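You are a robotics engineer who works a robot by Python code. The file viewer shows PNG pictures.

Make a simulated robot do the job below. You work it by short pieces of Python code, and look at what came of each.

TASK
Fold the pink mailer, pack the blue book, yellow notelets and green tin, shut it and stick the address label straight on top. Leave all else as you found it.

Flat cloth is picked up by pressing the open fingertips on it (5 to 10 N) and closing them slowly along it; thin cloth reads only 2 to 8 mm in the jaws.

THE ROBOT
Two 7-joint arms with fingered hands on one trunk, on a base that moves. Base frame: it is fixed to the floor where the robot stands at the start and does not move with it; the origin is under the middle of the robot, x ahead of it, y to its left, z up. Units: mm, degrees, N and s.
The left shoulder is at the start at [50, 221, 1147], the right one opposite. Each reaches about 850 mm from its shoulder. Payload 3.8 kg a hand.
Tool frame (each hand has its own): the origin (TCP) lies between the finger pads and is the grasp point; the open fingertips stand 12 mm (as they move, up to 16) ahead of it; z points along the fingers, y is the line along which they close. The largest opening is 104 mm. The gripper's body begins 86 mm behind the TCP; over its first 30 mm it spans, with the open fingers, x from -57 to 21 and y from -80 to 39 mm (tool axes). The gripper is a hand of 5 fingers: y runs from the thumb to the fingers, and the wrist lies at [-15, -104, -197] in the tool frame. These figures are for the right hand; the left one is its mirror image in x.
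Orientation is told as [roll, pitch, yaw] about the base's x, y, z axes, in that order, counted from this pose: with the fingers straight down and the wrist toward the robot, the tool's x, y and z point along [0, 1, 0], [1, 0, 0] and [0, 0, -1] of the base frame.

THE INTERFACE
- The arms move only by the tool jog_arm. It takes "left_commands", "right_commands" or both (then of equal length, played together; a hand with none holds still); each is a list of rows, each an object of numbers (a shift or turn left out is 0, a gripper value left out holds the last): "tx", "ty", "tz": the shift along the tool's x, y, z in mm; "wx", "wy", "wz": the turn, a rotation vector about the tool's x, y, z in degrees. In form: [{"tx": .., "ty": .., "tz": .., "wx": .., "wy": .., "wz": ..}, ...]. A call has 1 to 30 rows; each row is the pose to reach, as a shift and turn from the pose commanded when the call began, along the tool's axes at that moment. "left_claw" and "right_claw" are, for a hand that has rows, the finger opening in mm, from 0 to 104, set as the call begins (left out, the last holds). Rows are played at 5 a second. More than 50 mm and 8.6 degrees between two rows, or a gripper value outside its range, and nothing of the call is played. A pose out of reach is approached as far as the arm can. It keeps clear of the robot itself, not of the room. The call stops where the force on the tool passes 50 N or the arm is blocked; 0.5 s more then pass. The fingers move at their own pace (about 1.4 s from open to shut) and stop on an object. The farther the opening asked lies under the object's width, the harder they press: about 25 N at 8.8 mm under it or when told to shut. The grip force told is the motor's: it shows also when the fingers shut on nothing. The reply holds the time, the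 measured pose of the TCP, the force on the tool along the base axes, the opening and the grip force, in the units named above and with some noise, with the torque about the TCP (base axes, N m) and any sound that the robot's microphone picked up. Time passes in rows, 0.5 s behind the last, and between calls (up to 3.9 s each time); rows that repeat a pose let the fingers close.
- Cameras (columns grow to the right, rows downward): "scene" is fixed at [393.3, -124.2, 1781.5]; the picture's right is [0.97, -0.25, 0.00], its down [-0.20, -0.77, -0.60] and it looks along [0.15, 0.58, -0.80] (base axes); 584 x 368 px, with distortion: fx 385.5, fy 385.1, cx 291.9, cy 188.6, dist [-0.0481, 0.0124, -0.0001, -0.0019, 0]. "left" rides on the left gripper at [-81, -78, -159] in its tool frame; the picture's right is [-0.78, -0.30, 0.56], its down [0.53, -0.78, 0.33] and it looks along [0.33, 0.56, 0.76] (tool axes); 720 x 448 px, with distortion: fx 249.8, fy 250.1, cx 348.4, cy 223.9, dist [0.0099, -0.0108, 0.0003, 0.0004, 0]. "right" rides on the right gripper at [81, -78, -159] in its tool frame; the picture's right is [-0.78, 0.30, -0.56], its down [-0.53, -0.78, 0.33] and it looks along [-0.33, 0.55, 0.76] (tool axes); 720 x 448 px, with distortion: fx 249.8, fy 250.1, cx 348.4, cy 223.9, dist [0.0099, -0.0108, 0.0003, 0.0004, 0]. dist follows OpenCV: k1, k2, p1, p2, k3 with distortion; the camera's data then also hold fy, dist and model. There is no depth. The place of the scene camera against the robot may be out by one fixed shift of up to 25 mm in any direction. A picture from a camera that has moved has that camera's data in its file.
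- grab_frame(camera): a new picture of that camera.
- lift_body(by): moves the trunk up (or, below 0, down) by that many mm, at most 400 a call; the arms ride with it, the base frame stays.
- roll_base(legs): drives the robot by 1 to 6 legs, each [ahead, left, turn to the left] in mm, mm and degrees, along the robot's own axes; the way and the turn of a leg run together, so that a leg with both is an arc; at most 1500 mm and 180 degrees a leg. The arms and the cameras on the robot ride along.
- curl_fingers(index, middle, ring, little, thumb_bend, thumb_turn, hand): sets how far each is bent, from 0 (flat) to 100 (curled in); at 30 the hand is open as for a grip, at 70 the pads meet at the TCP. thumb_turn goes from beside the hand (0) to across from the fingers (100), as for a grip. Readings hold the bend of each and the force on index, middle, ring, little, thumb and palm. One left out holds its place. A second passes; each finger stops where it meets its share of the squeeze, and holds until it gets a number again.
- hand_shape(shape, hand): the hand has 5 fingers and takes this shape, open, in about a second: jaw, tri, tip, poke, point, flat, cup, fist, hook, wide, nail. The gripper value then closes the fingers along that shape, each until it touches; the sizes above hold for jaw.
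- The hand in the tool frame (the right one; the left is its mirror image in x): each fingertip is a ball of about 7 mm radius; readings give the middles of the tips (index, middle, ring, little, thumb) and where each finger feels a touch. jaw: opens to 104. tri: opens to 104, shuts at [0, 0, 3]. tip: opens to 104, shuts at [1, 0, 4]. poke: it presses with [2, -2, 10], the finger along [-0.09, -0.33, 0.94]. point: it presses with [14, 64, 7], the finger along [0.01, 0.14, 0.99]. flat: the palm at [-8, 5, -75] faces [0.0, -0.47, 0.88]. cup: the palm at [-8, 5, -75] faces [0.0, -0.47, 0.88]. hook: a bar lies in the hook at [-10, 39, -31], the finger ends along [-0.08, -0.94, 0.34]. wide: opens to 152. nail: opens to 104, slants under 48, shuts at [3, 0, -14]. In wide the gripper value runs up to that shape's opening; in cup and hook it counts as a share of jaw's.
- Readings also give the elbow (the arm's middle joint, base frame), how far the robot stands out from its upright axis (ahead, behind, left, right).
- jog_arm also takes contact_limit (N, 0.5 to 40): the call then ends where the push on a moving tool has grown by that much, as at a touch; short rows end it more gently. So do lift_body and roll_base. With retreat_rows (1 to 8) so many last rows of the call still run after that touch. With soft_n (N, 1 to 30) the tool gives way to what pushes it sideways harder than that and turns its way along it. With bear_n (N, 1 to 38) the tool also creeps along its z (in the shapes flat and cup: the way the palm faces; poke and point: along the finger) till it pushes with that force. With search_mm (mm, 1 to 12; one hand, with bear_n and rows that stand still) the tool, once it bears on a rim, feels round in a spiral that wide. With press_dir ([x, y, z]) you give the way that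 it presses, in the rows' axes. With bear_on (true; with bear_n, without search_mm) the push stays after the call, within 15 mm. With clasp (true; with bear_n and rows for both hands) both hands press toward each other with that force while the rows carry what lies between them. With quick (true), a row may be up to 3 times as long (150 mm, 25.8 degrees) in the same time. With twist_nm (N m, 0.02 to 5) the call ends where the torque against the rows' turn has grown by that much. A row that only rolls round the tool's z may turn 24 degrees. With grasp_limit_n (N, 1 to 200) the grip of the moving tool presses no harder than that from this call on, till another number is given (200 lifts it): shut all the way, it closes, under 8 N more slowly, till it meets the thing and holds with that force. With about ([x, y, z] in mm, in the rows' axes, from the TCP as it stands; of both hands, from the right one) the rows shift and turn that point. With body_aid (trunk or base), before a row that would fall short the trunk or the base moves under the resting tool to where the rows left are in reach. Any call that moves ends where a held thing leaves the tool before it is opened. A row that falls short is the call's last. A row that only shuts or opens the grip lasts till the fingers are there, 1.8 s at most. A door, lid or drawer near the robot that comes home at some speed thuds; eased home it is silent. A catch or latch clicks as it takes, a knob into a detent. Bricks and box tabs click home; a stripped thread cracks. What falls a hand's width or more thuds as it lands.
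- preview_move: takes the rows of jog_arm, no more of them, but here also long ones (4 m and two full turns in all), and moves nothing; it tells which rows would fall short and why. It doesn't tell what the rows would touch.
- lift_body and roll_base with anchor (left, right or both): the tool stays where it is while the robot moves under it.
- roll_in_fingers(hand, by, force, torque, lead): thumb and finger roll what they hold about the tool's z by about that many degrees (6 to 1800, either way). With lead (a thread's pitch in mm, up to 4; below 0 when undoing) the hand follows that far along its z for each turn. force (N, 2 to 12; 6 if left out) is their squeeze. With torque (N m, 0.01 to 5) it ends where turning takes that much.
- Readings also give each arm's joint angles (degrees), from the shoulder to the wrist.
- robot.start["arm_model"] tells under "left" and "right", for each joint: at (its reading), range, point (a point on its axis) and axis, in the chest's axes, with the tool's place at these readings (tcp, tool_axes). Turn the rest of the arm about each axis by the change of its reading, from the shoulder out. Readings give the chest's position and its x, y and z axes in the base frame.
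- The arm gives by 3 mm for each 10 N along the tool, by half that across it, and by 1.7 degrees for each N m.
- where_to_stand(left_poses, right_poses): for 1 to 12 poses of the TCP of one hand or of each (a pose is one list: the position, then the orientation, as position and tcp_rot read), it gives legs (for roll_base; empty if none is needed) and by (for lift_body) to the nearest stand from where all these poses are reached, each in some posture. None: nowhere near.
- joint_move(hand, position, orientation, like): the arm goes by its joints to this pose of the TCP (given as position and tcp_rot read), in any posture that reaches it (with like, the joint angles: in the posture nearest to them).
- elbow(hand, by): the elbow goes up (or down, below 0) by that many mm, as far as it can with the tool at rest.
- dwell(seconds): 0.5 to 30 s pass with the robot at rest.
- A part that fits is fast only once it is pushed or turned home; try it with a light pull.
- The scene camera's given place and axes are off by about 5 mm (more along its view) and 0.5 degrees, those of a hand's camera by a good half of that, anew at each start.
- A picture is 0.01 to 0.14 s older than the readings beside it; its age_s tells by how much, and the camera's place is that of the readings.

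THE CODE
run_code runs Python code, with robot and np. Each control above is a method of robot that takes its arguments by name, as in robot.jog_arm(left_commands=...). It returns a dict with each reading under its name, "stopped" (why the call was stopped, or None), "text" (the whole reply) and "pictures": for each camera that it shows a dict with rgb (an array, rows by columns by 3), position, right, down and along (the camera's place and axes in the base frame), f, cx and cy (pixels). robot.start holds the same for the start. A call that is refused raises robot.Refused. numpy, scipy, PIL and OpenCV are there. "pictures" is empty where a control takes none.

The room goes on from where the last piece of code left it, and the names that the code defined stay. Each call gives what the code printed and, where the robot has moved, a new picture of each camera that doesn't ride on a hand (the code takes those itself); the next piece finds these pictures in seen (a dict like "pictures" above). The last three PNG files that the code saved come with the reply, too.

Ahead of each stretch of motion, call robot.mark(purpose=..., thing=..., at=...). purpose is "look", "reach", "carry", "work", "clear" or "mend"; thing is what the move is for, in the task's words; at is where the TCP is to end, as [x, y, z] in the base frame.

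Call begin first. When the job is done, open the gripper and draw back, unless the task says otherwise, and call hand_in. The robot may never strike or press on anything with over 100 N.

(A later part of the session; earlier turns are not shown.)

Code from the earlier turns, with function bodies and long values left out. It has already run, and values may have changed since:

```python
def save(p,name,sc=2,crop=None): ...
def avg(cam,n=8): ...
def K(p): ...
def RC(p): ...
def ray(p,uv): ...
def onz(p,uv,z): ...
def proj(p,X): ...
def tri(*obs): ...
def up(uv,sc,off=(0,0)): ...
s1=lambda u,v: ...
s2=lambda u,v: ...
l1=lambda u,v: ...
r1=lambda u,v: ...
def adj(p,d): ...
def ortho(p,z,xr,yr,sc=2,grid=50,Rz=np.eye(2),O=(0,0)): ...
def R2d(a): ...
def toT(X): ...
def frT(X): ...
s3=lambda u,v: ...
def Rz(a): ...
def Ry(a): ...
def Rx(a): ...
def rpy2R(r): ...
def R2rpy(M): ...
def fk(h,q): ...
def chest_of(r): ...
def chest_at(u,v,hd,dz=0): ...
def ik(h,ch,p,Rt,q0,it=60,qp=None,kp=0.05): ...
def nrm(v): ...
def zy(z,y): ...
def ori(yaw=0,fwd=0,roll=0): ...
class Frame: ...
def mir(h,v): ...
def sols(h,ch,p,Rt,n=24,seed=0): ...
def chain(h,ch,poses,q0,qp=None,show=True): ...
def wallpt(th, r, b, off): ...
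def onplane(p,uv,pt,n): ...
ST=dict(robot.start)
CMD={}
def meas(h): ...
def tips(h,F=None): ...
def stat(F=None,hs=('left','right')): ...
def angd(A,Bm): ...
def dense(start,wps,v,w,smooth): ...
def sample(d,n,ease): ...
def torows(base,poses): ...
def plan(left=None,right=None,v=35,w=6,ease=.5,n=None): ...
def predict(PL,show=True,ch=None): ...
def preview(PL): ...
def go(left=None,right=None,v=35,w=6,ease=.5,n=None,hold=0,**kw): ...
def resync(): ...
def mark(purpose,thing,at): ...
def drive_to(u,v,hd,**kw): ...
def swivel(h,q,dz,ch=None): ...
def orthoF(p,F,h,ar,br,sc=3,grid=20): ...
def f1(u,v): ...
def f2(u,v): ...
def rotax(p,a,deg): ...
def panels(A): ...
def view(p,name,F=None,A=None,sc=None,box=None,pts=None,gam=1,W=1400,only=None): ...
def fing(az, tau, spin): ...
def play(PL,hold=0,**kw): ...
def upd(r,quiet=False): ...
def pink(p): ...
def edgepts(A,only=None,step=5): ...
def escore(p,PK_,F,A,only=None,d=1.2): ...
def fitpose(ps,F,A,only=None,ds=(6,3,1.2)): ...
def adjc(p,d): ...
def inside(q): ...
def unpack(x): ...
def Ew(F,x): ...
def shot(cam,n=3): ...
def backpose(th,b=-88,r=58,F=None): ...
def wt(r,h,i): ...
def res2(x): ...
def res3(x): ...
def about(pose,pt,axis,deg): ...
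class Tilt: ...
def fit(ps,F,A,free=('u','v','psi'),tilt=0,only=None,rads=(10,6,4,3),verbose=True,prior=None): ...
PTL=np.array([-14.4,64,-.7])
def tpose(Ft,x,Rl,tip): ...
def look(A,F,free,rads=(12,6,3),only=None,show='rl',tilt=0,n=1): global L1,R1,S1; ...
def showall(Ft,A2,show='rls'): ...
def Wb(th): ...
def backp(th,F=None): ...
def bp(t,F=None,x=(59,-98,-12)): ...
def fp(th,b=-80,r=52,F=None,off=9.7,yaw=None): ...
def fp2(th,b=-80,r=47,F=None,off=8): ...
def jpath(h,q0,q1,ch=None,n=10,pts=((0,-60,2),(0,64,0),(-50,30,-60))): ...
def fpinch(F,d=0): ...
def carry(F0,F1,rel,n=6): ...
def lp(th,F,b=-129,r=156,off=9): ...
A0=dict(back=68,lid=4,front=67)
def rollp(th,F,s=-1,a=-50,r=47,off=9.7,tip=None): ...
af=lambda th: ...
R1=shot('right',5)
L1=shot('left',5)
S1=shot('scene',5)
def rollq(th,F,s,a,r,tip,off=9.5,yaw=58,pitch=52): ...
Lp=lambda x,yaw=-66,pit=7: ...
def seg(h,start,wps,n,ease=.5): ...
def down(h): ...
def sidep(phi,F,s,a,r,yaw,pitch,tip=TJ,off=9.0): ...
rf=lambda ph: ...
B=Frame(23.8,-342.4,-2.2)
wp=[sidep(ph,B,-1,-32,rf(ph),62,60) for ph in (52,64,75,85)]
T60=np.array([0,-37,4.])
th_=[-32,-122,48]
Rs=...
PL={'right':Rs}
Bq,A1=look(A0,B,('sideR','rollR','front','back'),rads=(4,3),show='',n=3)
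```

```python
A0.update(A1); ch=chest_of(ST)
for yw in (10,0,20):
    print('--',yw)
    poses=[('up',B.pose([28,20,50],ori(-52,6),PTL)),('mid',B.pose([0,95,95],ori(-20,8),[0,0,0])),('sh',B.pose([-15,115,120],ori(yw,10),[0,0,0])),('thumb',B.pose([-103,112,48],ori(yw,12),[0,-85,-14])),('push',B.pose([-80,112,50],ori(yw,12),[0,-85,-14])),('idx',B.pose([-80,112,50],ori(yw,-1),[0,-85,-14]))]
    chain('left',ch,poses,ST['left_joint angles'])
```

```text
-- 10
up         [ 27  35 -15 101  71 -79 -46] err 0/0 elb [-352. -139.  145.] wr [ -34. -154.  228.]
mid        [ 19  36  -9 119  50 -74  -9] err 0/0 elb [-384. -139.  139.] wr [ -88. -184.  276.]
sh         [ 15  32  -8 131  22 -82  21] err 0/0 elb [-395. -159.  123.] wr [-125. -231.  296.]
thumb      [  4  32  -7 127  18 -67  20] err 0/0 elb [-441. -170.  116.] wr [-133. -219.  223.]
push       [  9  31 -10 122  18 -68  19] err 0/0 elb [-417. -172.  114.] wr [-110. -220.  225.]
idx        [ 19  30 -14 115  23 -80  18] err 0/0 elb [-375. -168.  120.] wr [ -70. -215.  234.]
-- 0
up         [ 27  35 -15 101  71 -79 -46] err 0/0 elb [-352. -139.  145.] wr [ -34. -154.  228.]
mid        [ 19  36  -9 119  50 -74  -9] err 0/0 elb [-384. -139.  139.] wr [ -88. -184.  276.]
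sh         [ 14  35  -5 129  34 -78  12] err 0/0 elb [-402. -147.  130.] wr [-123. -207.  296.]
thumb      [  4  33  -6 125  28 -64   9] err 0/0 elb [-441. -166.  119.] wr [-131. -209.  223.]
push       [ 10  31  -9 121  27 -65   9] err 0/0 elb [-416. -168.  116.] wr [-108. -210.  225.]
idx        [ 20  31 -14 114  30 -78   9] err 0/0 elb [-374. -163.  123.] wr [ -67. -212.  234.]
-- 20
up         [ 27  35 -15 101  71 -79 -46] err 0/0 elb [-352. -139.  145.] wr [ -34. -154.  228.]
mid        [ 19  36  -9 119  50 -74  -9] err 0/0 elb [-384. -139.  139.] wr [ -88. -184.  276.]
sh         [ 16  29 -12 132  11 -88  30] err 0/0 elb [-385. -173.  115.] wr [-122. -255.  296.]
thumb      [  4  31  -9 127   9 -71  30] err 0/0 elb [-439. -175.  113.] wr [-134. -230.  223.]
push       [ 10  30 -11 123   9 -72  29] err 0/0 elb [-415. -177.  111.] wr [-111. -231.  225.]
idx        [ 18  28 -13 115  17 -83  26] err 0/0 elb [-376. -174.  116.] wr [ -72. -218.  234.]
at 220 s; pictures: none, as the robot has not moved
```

```python
wp=[B.pose([28,14,32],ori(-56,6),PTL),B.pose([0,95,90],ori(-22,8)),B.pose([-15,115,115],ori(10,10))]
mark('reach','pink mailer, front and back walls',B.pose([-80,112,50],ori(10,0),[0,-85,-14])[0])
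PL=plan(left=wp,v=25,w=7.5,ease=.5); predict(PL); r=play(PL)
upd(robot.curl_fingers(index=4,thumb_bend=0,thumb_turn=100,hand='left'))
print(ST['left_fingertips'],ST['left_bend'])
CMD['left']=meas('left')
Bq,A1=look(A0,B,('u','v','psi','front','back'),rads=(6,3),show='ls')
```

```text
pred left 11 rows; err 0.0 q [ 14  32  -8 131  22 -82  21] elb [-398. -161.  121.] elb v -161.0 -138.0 wr v max -154.0 wr [-125. -231.  291.]
  left off 5.0 mm 0.6 deg, force 0.6
[[-10.7, 91.0, -17.1], [10.2, -7.7, -56.1], [25.0, -9.7, -63.0], [37.5, -9.9, -66.7], [-3.1, -69.9, -2.3]] [4.0, 100.0, 100.0, 100.0, 25.0, 96.0]
{'u': 31.0, 'v': -339.9, 'psi': -5.5, 'front': 68.9, 'back': 62.5} n [311, 142, 308] med 0.62
t 223.8 base [56.2, 1.1, 38.0] chest [64.4, 4.4, 1151.5]
left tcp [-27.8 113.  109.4] rpy [  0.1 -10.4  13.4] F [-0.2  0.3  0. ] gap 145.8 fingers ff [0.0, 0.1, 0.0, 0.1, 0.1, 0.0]
   idx [ 58.7 122.6 142.6] thumb [-94.4  94.   99. ] q [ 12  30  -7 131  20 -81  20] elbT [-400. -170.  118.]
right tcp [ -17.1 -101.1   73.6] rpy [ -0.7 -30.2  65.6] F [-0.6  0.3  4.8] gap 72.3 jaw ff [10.2, 8.3, 8.9, 0.1, 18.0, 0.0]
   idx [ -7.9 -66.2  88.3] thumb [ -29.6 -133.5   49.9] q [ 53  55 -79 129   0 -32  60] elbT [-120. -931.  237.]
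at 224 s; pictures: scene, l.png, s.png
```

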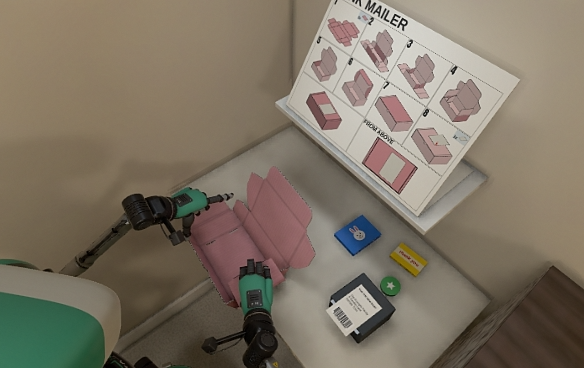

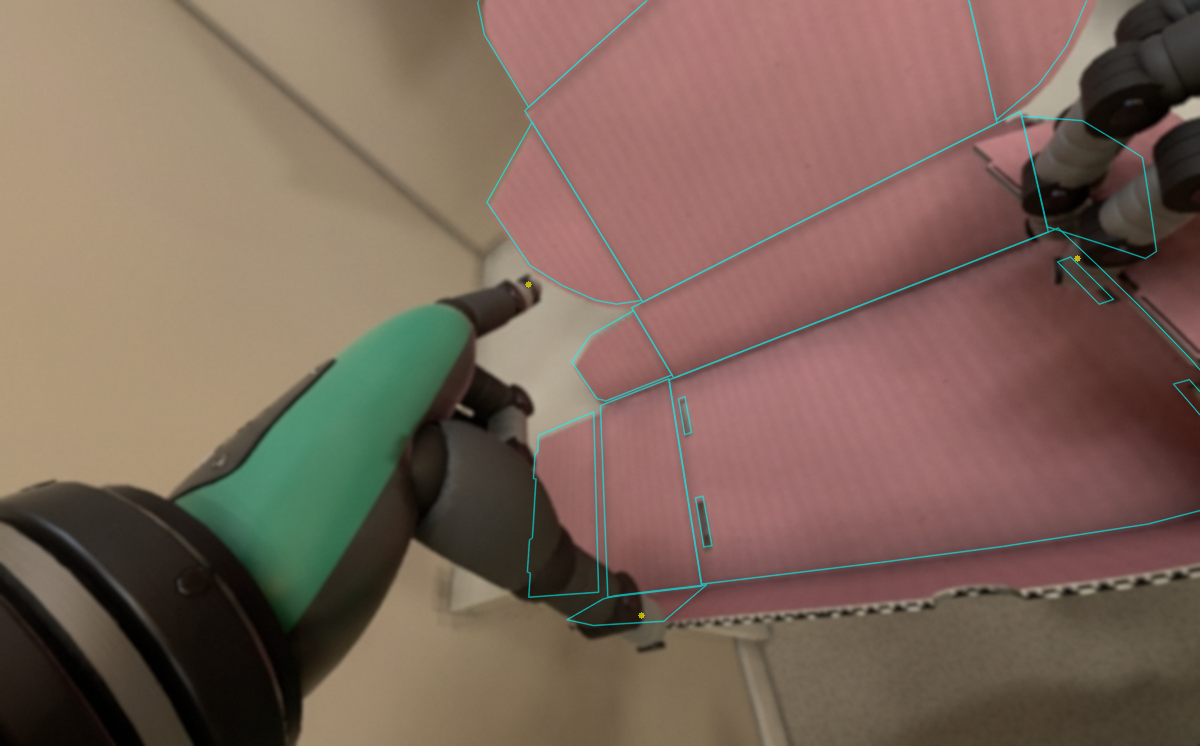

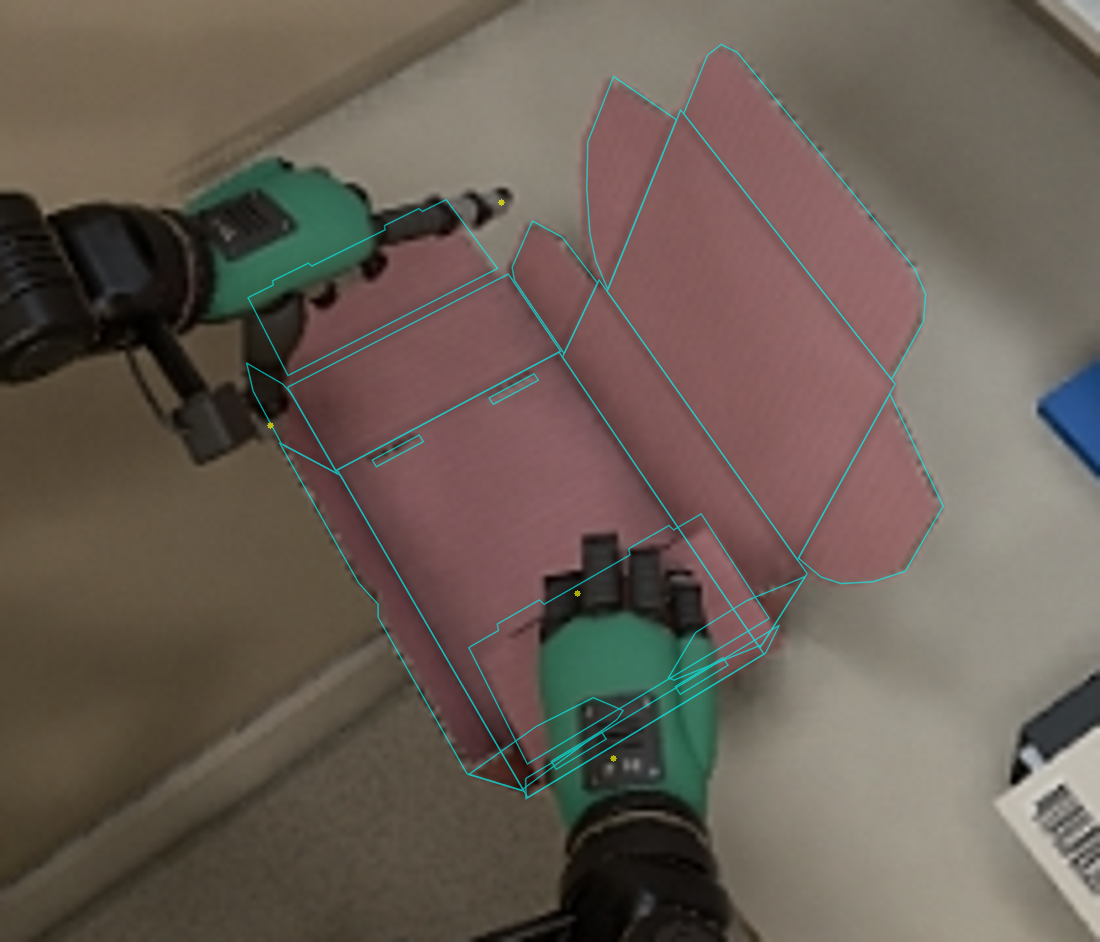

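```python
B=Frame(Bq.u,Bq.v,Bq.psi)
TL=np.array([-2,-84.6,-14.8])
wp=[B.pose([-112,112,80],ori(8,11),TL),B.pose([-110,118,56],ori(6,10),TL)]
r=go(left=wp,v=12,w=4,ease=.6)
print(ST['left_fingertips'],ST['left_bend'])
Bq,A1=look(A0,B,('u','v','psi','front','back'),rads=(6,3),show='l')
```

```text
left off 1.5 mm 0.3 deg, force 1.4
[[-10.7, 91.7, -18.7], [10.2, -7.7, -56.1], [25.0, -9.7, -63.0], [37.5, -9.9, -66.7], [-1.9, -78.7, -6.2]] [3.0, 100.0, 100.0, 100.0, 2.0, 95.0]
{'u': 32.3, 'v': -340.5, 'psi': -5.0, 'front': 69.5, 'back': 63.1} n [365, 106, 297] med 0.49
t 225.4 base [56.1, 1.1, 38.0] chest [64.2, 4.4, 1151.5]
left tcp [-26.3 128.7  55.7] rpy [-0.2 -9.8  5.5] F [-1.1 -0.9  0.2] gap 155.7 fingers ff [0.0, 0.1, 0.0, 0.1, 1.1, 0.0]
   idx [ 61.5 126.5  89.8] thumb [-104.4  119.3   48.4] q [  7  33  -5 124  28 -68  10] elbT [-425. -161.  120.]
right tcp [ -19.2 -100.4   73.1] rpy [ -0.4 -30.4  65.1] F [-0.9  0.5  2.5] gap 72.0 jaw ff [9.9, 8.0, 8.7, 0.1, 17.6, 0.0]
   idx [-10.  -66.4  88.1] thumb [ -30.2 -133.4   48.7] q [ 53  55 -79 129   0 -32  60] elbT [-120. -931.  237.]
at 226 s; pictures: scene, l.png
```

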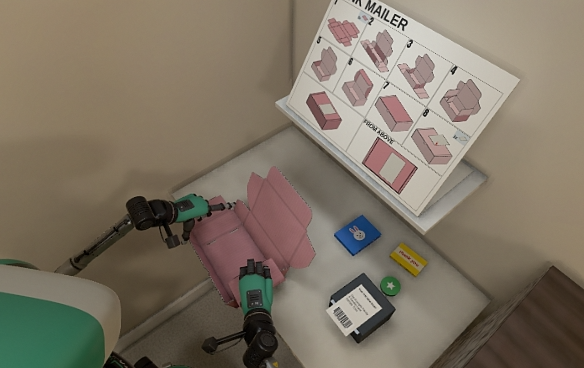

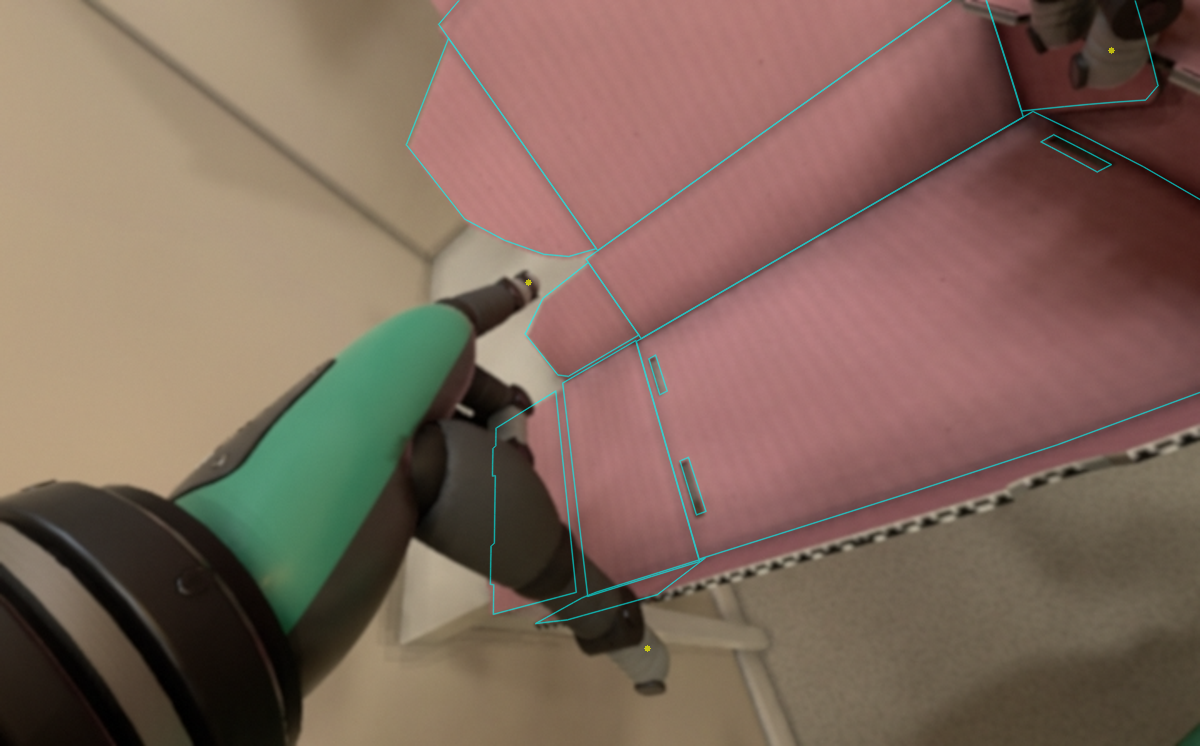

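```python
upd(robot.curl_fingers(index=40,middle=0,hand='left'))
print(ST['left_fingertips'],ST['left_bend'])
upd(robot.dwell(seconds=0.5))
print(ST['left_fingertips'],ST['left_bend'],ST['left_touch'])
B=Frame(Bq.u,Bq.v,Bq.psi)
Bq,A1=look(A0,B,('u','v','psi','front','back'),rads=(6,3),show='l'); print(tips('left',Bq).round(1))
```

```text
[[-6.0, 49.5, 4.0], [10.0, 2.8, -26.9], [25.0, -9.7, -63.0], [37.5, -9.9, -66.7], [-2.1, -77.1, -6.2]] [37.0, 81.0, 100.0, 100.0, 8.0, 96.0]
[[-6.4, 46.2, 3.6], [9.7, 17.8, -14.7], [25.0, -9.7, -63.0], [37.5, -9.9, -66.7], [-0.4, -79.1, -9.2]] [40.0, 72.0, 100.0, 100.0, 0.0, 97.0] [None, None, None, None, [-4.4, -63.7, -15.0]]
{'u': 34.3, 'v': -340.6, 'psi': -5.9, 'front': 70.0, 'back': 63.2} n [342, 89, 307] med 0.57
t 227.4 base [56.1, 1.1, 38.0] chest [64.6, 4.6, 1151.5]
left tcp [-29.7 128.3  55.6] rpy [-0.1 -9.8  6.4] F [-0.5 -0.3 -0.7] gap 110.7 fingers ff [0.0, 0.0, 0.0, 0.0, 0.1, 0.1]
   idx [ 16.8 127.1  59.9] thumb [-108.7  119.2   51.2] q [  7  32  -5 124  28 -68  10] elbT [-425. -161.  120.]
right tcp [-18.9 -99.5  72.6] rpy [ -0.4 -30.4  65.9] F [-0.4  0.1  3.6] gap 70.5 jaw ff [10.1, 7.9, 8.6, 0.0, 17.4, 0.0]
   idx [-10.2 -65.4  87.6] thumb [ -31.5 -131.2   48.5] q [ 53  55 -79 129   0 -32  60] elbT [-120. -931.  237.]
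[[  16.8  127.1   59.9]
 [ -15.9  139.7   73.1]
 [ -52.7  151.   116. ]
 [ -54.9  163.4  119.6]
 [-108.7  119.2   51.2]]
at 227 s; pictures: scene, l.png
```

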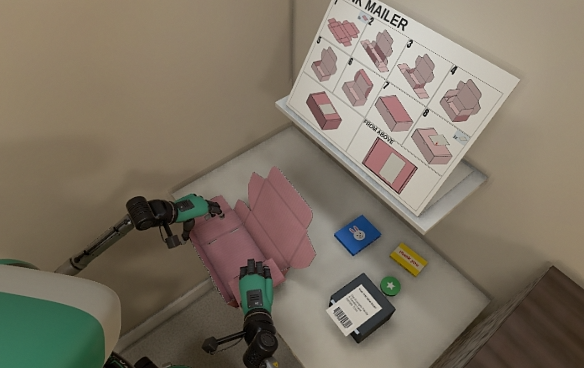

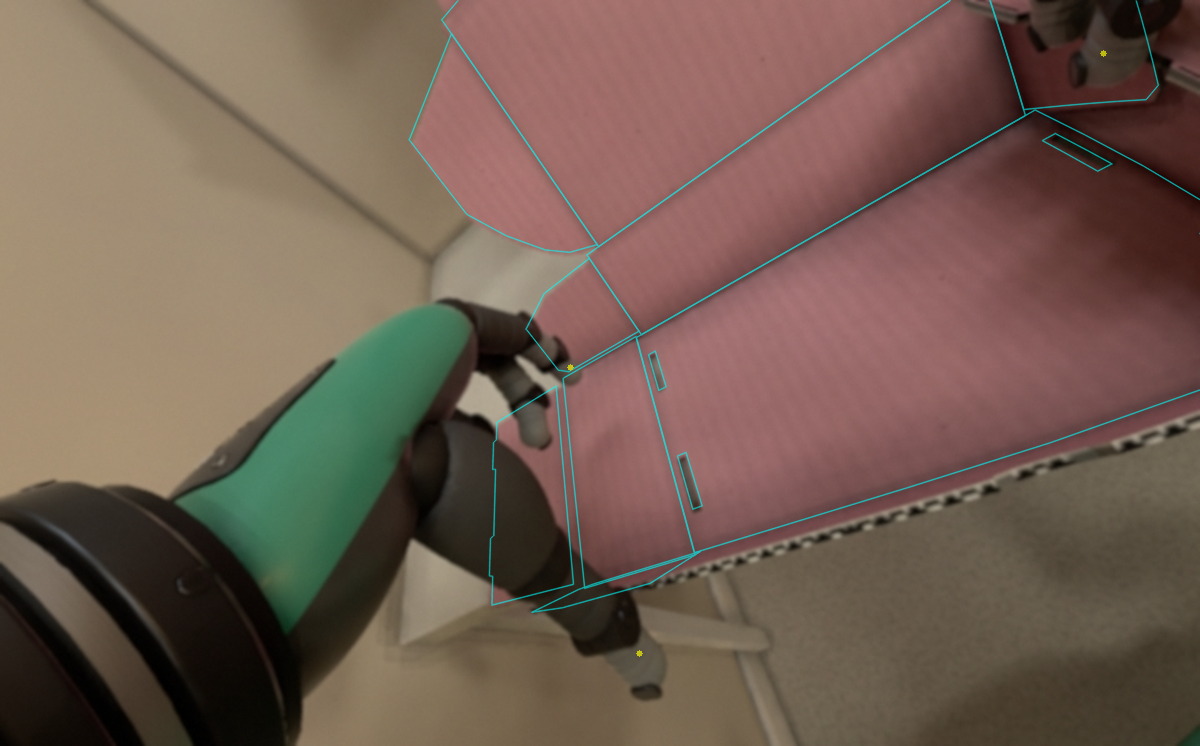

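```python
upd(robot.curl_fingers(middle=0,hand='left'))
print(ST['left_fingertips'],ST['left_bend'])
if ST['left_bend'][1]>3:
    upd(robot.dwell(seconds=min(3,max(.5,ST['left_bend'][1]/19))))
print(ST['left_fingertips'],ST['left_bend'],ST['left_touch'])
B=Frame(Bq.u,Bq.v,Bq.psi)
Bq,A1=look(A0,B,('u','v','psi','front','back'),rads=(6,3),show='lr'); print(tips('left',Bq).round(1))
```

```text
[[-6.4, 46.2, 3.6], [10.6, 60.7, -3.8], [25.0, -9.7, -63.0], [37.5, -9.9, -66.7], [-2.1, -79.2, -8.4]] [40.0, 31.0, 100.0, 100.0, 0.0, 96.0]
[[-6.4, 46.2, 3.6], [10.3, 97.0, -11.9], [25.0, -9.7, -63.0], [37.5, -9.9, -66.7], [-2.1, -79.2, -8.4]] [40.0, 7.0, 100.0, 100.0, 0.0, 96.0] [None, None, None, None, [-4.4, -63.7, -15.0]]
{'u': 34.4, 'v': -340.4, 'psi': -5.8, 'front': 70.4, 'back': 63.0} n [377, 105, 301] med 0.62
t 230.4 base [56.1, 1.1, 38.0] chest [64.5, 4.5, 1151.5]
left tcp [-29.8 128.1  55.6] rpy [-0.2 -9.9  6.3] F [-0.5  0.3  0.5] gap 109.8 fingers ff [0.2, 0.1, 0.0, 0.1, 0.0, 0.0]
   idx [ 16.8 126.8  60. ] thumb [-108.5  117.3   50.3] q [  7  32  -5 124  28 -68  10] elbT [-425. -161.  120.]
right tcp [-19.  -99.7  72.8] rpy [ -0.5 -30.4  65.9] F [0.3 0.4 3.4] gap 69.3 jaw ff [10.5, 8.0, 8.2, 0.1, 17.5, 0.1]
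   idx [-10.2 -65.6  87.8] thumb [ -31.6 -131.4   48.7] q [ 53  55 -79 129   0 -32  60] elbT [-120. -931.  237.]
[[  16.8  126.8   60. ]
 [  62.   148.7   84. ]
 [ -52.8  150.9  115.9]
 [ -55.   163.3  119.5]
 [-108.5  117.3   50.3]]
at 230 s; pictures: scene, r.png, l.png
```

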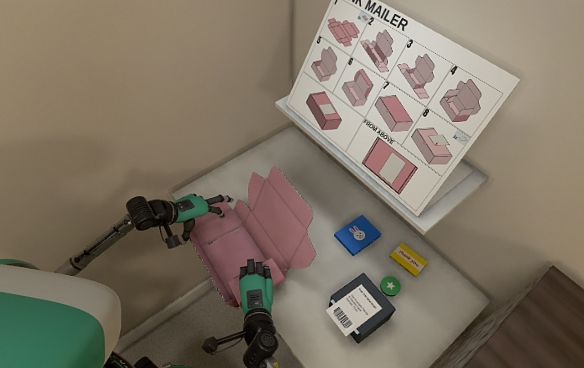

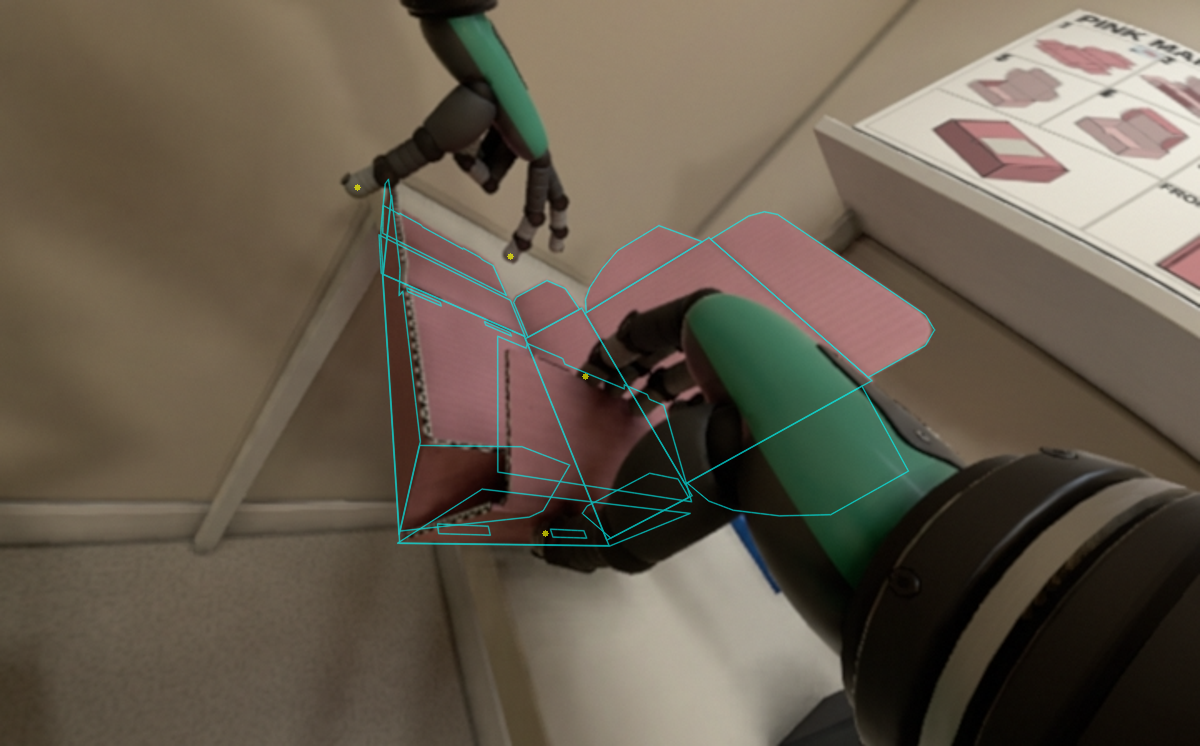

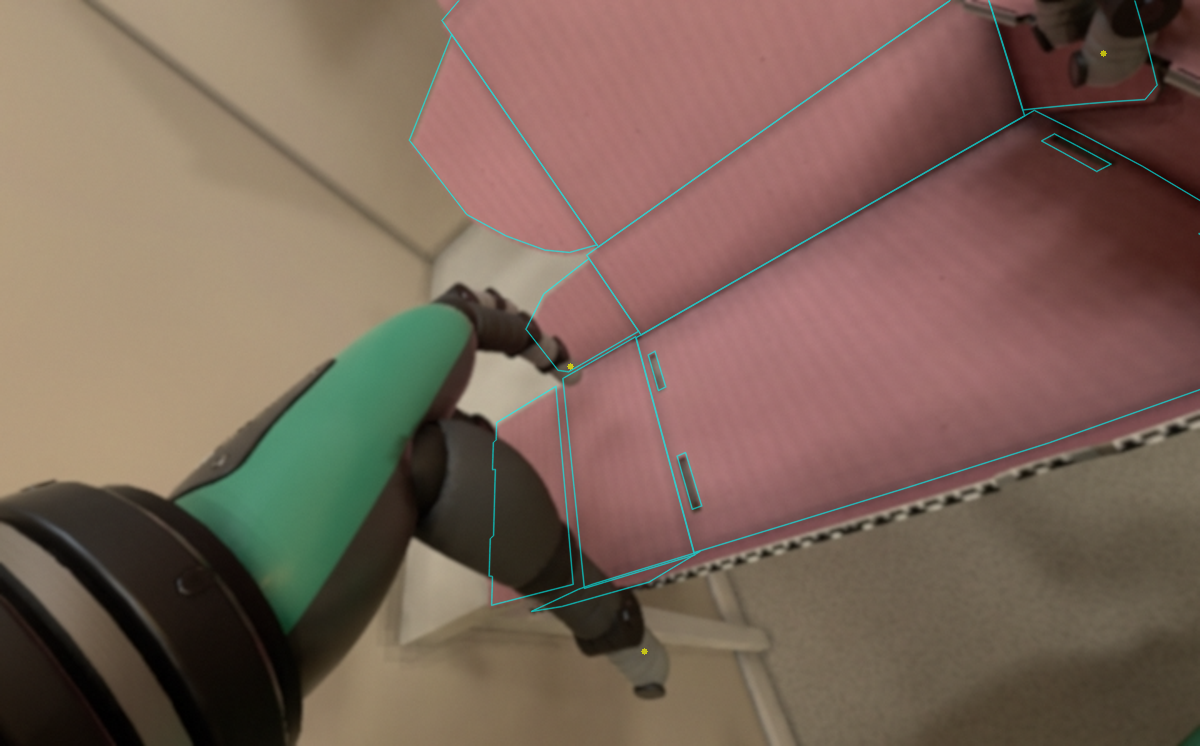

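```python
B=Frame(Bq.u,Bq.v,Bq.psi); CMD['left']=meas('left')
TL=np.array([-2.1,-79.2,-8.4]); ML=np.array([10.3,103.5,-18.5])
wp=[B.pose([-103,128,59],ori(3,8),TL),B.pose([-90,134,62],ori(2,4),TL),B.pose([-77.5,135,63.5],ori(2,0),TL),B.pose([-77.5,135,63.5],ori(2,-7),TL)]
for p,Rm in wp: print(B.inv(p+Rm@ML).round(1))
mark('work','pink mailer, front and back walls',wp[-1][0])
r=go(left=wp,v=8,w=2.5,ease=.3,hold=1)
print(ST['left_fingertips'],ST['left_bend'],ST['left_touch'])
A0.update(front=88)
Bq,A1=look(A0,B,('u','v','psi','front','back'),rads=(8,5,3),show='lr'); print(tips('left',Bq).round(1))
```

```text
[ 75.6 149.8  94.4]
[ 91.  152.7  84.8]
[104.7 153.8  73.6]
[104.5 153.8  51.3]
  left off 2.5 mm 0.2 deg, force 2.2
[[-6.4, 46.2, 3.6], [11.0, 106.6, -20.2], [25.0, -9.7, -63.0], [37.5, -9.9, -66.7], [3.4, -76.7, -7.0]] [40.0, 0.0, 100.0, 100.0, 7.0, 98.0] [None, [8.1, 104.1, -14.9], None, None, [0.2, -68.6, -6.7]]
{'u': 38.2, 'v': -340.3, 'psi': -8.4, 'front': 79.8, 'back': 63.8} n [330, 87, 345] med 0.68
t 232.7 base [56.1, 1.1, 38.0] chest [64.5, 4.6, 1151.5]
left tcp [-11.5 137.7  47.2] rpy [0.2 7.1 4.7] F [-1.5 -0.5  1.6] gap 108.2 fingers ff [0.0, 0.8, 0.0, 0.0, 0.8, 0.0]
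   idx [ 34.3 135.1  37.9] thumb [-86.7 134.9  63.6] q [ 28  32 -16 106  35 -85   5] elbT [-339. -149.  142.]
right tcp [ -17.8 -100.3   73.6] rpy [ -0.3 -30.5  68.3] F [ 1.5 -0.4  2.2] gap 68.5 jaw ff [8.8, 6.4, 6.9, 0.1, 13.8, 0.1]
   idx [-12.1 -66.1  88.8] thumb [ -29.7 -133.3   49.7] q [ 52  55 -79 129   0 -32  60] elbT [-123. -932.  234.]
[[ 34.3 135.1  37.9]
 [ 95.5 157.6  54.1]
 [-15.3 162.3 111. ]
 [-16.1 174.7 114.7]
 [-86.7 134.9  63.6]]
at 233 s; pictures: scene, r.png, l.png
```

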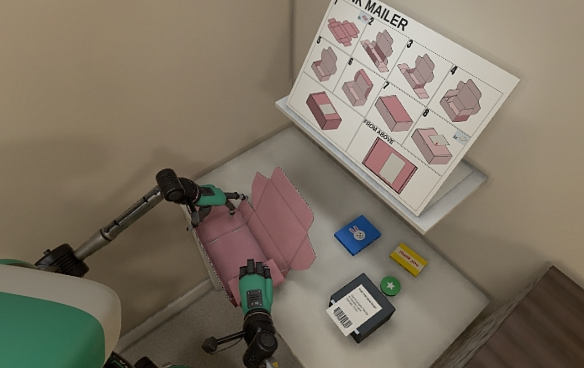

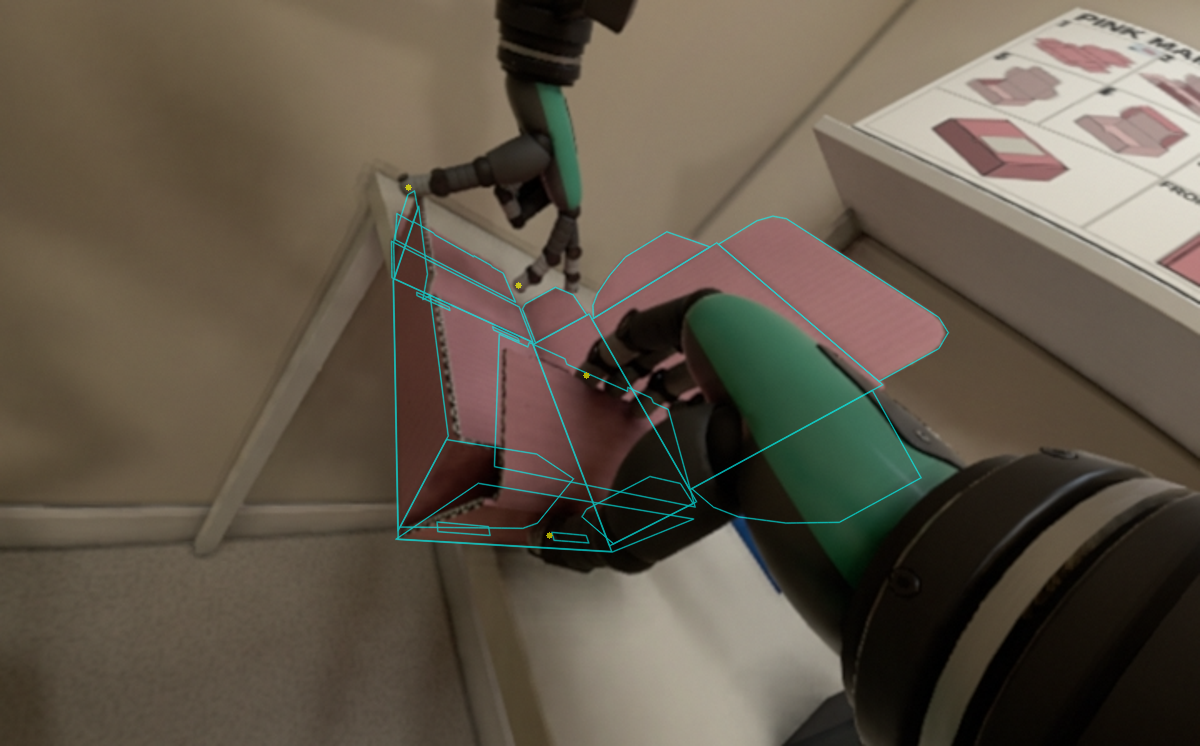

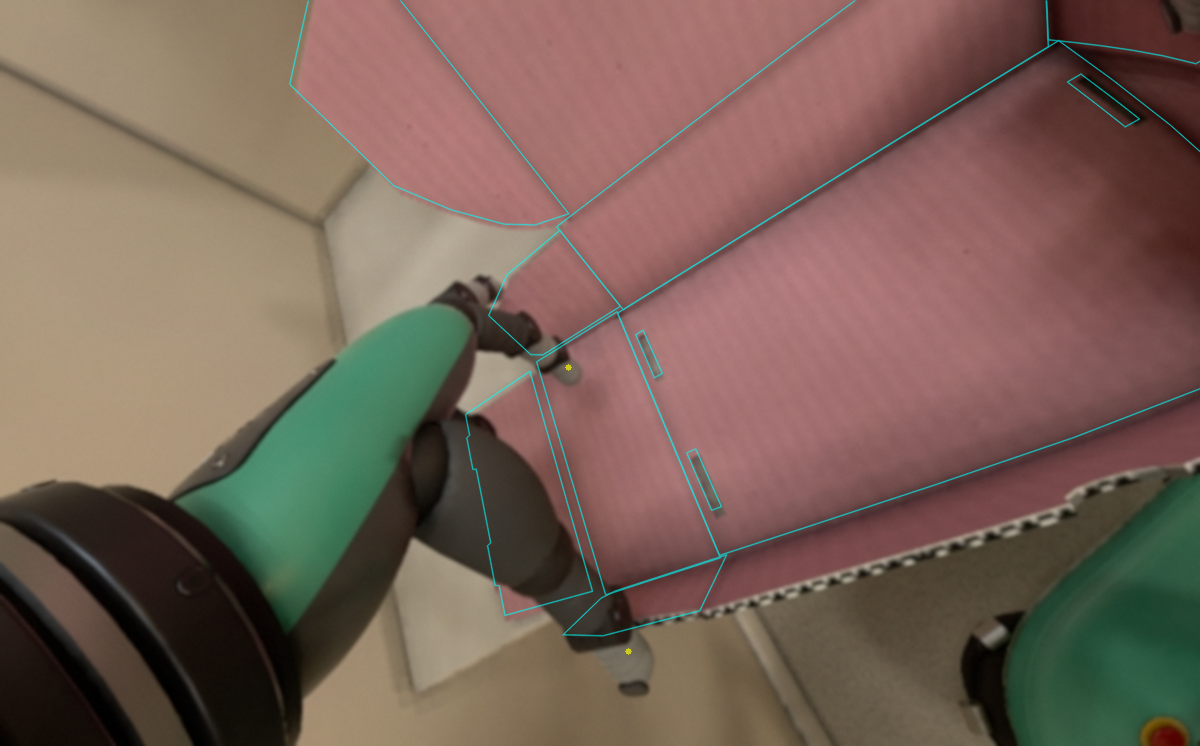

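```python
B=Frame(Bq.u,Bq.v,Bq.psi)
TL=np.array(ST['left_fingertips'][4],float); ML=np.array(ST['left_fingertips'][1],float)
wp=[B.pose([-82,147,60],ori(0.5,-6.6),TL),B.pose([-79,156,55.5],ori(-3,-6.3),TL)]
for p,Rm in wp: print(B.inv(p+Rm@ML).round(1))
r=go(left=wp,n=5,ease=.3,hold=1)
print(ST['left_fingertips'],ST['left_bend'],ST['left_touch'])
A0.update(front=82)
Bq,A1=look(A0,B,('u','v','psi','front','back','efL','ebL'),rads=(8,5,3),show='lr'); print(tips('left',Bq).round(1))
```

```text
[101.5 156.2  52. ]
[104.8 154.   48.5]
STOPPED: stopped in row 6 (left hand): the held thing left the tool; the commanded pose is now the measured one
  > stopped in row 6 (left hand): the held thing left the tool; the commanded pose is now the measured one
[[-6.4, 46.2, 3.6], [10.4, 107.3, -20.5], [25.0, -9.7, -63.0], [37.5, -9.9, -66.7], [-0.3, -77.2, -7.1]] [40.0, 0.0, 100.0, 100.0, 1.0, 96.0] [None, None, None, None, [-3.9, -67.8, -8.5]]
{'u': 37.8, 'v': -342.6, 'psi': -8.3, 'front': 82.0, 'back': 64.0, 'efL': 1.7, 'ebL': -2.2} n [323, 90, 346] med 0.53
t 234.5 base [56.1, 1.1, 38.0] chest [64.6, 4.6, 1151.5]
left tcp [ -3.4 150.4  41.5] rpy [ 0.1  6.5 -3.1] F [-0.9  0.4  1.2] gap 108.3 fingers ff [0.1, 0.3, 0.0, 0.1, 0.9, 0.0]
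   idx [ 41.7 141.6  32.7] thumb [-79.2 154.2  57.3] q [ 30  33 -15 102  41 -82  -4] elbT [-332. -145.  146.]
right tcp [-18.  -97.7  73.6] rpy [ -0.5 -30.8  68.3] F [-0.2  0.1  2. ] gap 64.8 jaw ff [6.2, 6.1, 3.7, 0.0, 10.7, 0.0]
   idx [-10.7 -65.   89.2] thumb [ -29.4 -130.6   48.9] q [ 52  55 -78 129  -1 -31  60] elbT [-125. -932.  235.]
[[ 41.7 141.6  32.7]
 [105.9 155.   49.7]
 [ -4.6 175.4 105.2]
 [ -3.7 187.9 109. ]
 [-79.2 154.2  57.3]]
at 234 s; pictures: scene, r.png, l.png
```

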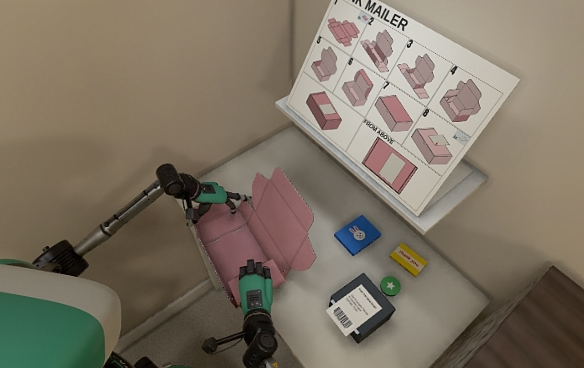

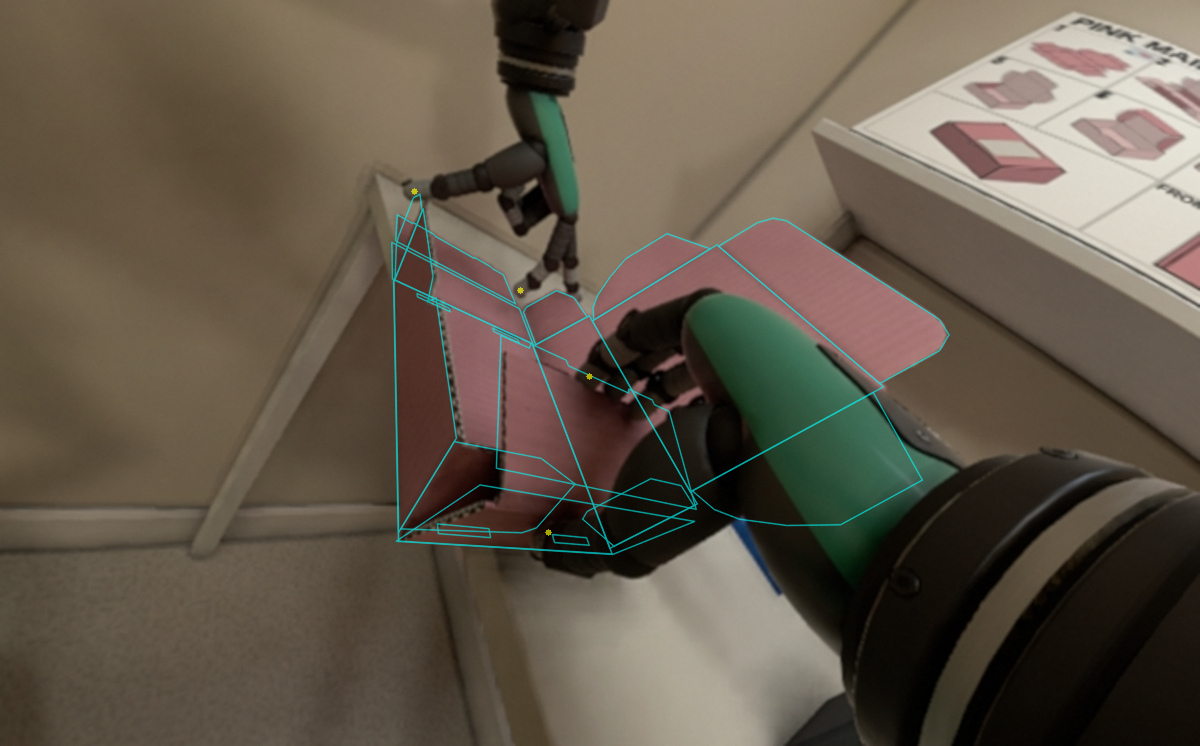

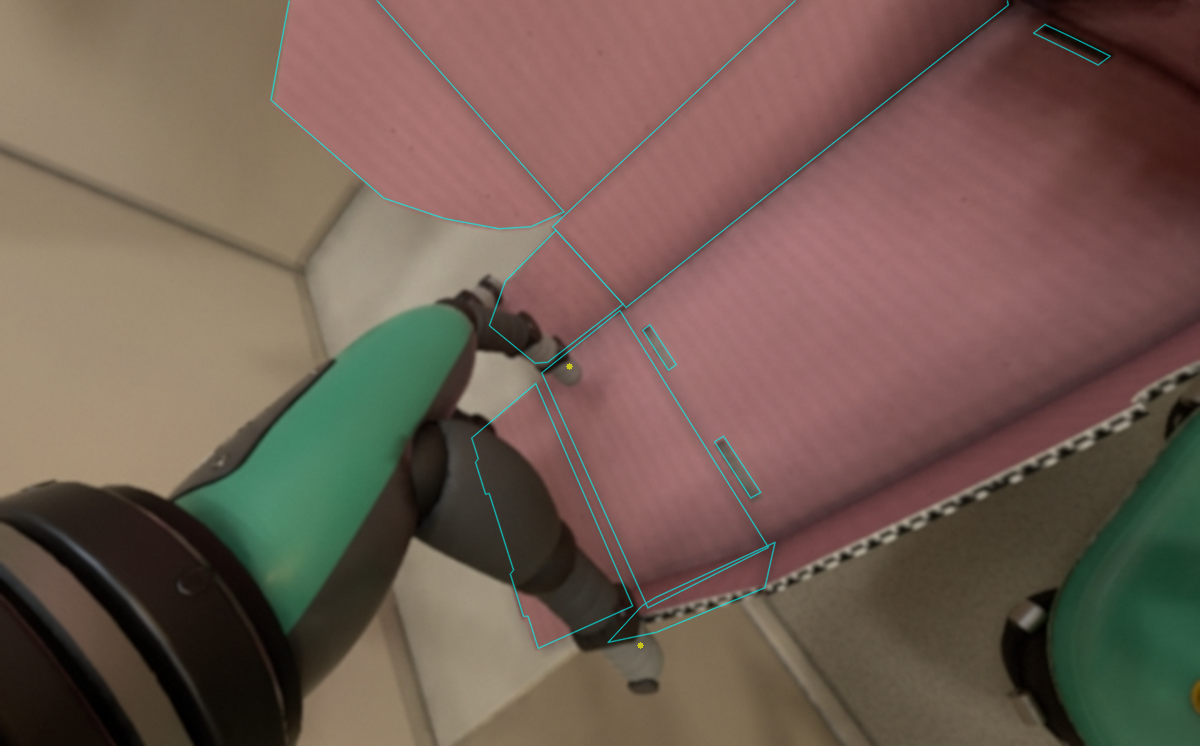

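```python
B=Frame(Bq.u,Bq.v,Bq.psi); resync()
A0.update(front=82,back=64,sideR=77,rollR=95)
Fq,A1,Ft=fit([R1,L1,S1],B,A0,('sideR','rollR'),rads=(8,5,3))
T60=np.array([0,-38,4.])
print(B.inv(CMD['right'][0]+CMD['right'][1]@T60))
pr=B.pose([-30,-128.5,49],ori(68,41),T60)
pl=(CMD['left'][0]+[0,0,-3],CMD['left'][1])
mark('work','pink mailer, front and back walls',pl[0])
r=go(left=[pl],right=[pr],n=4,ease=.5,hold=1)
print(ST['right_finger forces'],ST['left_finger forces'],tips('right',B).round(1))
if ST['right_finger forces'][4]<5:
    upd(robot.curl_fingers(middle=20,hand='left'))
print(ST['left_fingertips'],ST['left_bend'],ST['left_touch'])
A0.update(front=84,back=84,sideR=78,rollR=75)
Bq,A1=look(A0,B,('u','v','psi','front','back','sideR','rollR'),rads=(14,8,5,3),show='lr'); print(tips('left',Bq).round(1))
```

```text
{'sideR': 69.7, 'rollR': 92.9} n [330, 88, 352] med 0.50
[ -29.28528141 -126.17899492   50.70666237]
  left off 1.9 mm 0.3 deg, force 3.4
  right off 2.5 mm 0.7 deg, force 1.8
[5.8, 5.4, 0.0, 0.0, 11.6, 0.1] [0.0, 0.5, 0.0, 0.0, 2.8, 0.2] [[ -15.6  -75.7   96.7]
 [  -1.5  -80.1   97.5]
 [  11.4  -94.3   95.8]
 [  25.8 -103.6  107.3]
 [ -31.  -134.3   46. ]]
[[-6.4, 46.2, 3.6], [10.1, 109.2, -24.2], [25.0, -9.7, -63.0], [37.5, -9.9, -66.7], [0.5, -79.0, -8.4]] [40.0, 0.0, 100.0, 100.0, 0.0, 97.0] [None, [7.3, 98.9, -26.4], None, None, [-3.1, -67.4, -12.8]]
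{'u': 42.0, 'v': -336.2, 'psi': -8.9, 'front': 79.3, 'back': 80.3, 'sideR': 59.3, 'rollR': -694.9} n [247, 56, 254] med 1.05
t 236.0 base [56.1, 1.1, 38.0] chest [64.4, 5.1, 1152.1]
left tcp [ -9.5 143.2  39.5] rpy [-0.1  6.5 -2.7] F [-0.4  2.7  2. ] gap 110.4 fingers ff [0.0, 0.5, 0.0, 0.0, 2.8, 0.2]
   idx [ 35.6 134.6  30.7] thumb [-87.  147.4  56.8] q [ 30  33 -15 101  41 -82  -5] elbT [-335. -141.  147.]
right tcp [ -24.4 -112.5   75.7] rpy [  0.5 -40.4  68.1] F [ 0.1 -1.6  0.8] gap 63.0 jaw ff [5.8, 5.4, 0.0, 0.0, 11.6, 0.1]
   idx [-18.2 -82.7  96.7] thumb [ -33.  -141.5   46. ] q [ 34  56 -66 128 -24 -22  72] elbT [-162. -947.  207.]
[[ 35.6 134.6  30.7]
 [102.1 148.   51.2]
 [-10.8 168.4 103.1]
 [-10.  180.9 106.8]
 [-87.  147.4  56.8]]
at 236 s; pictures: scene, r.png, l.png
```

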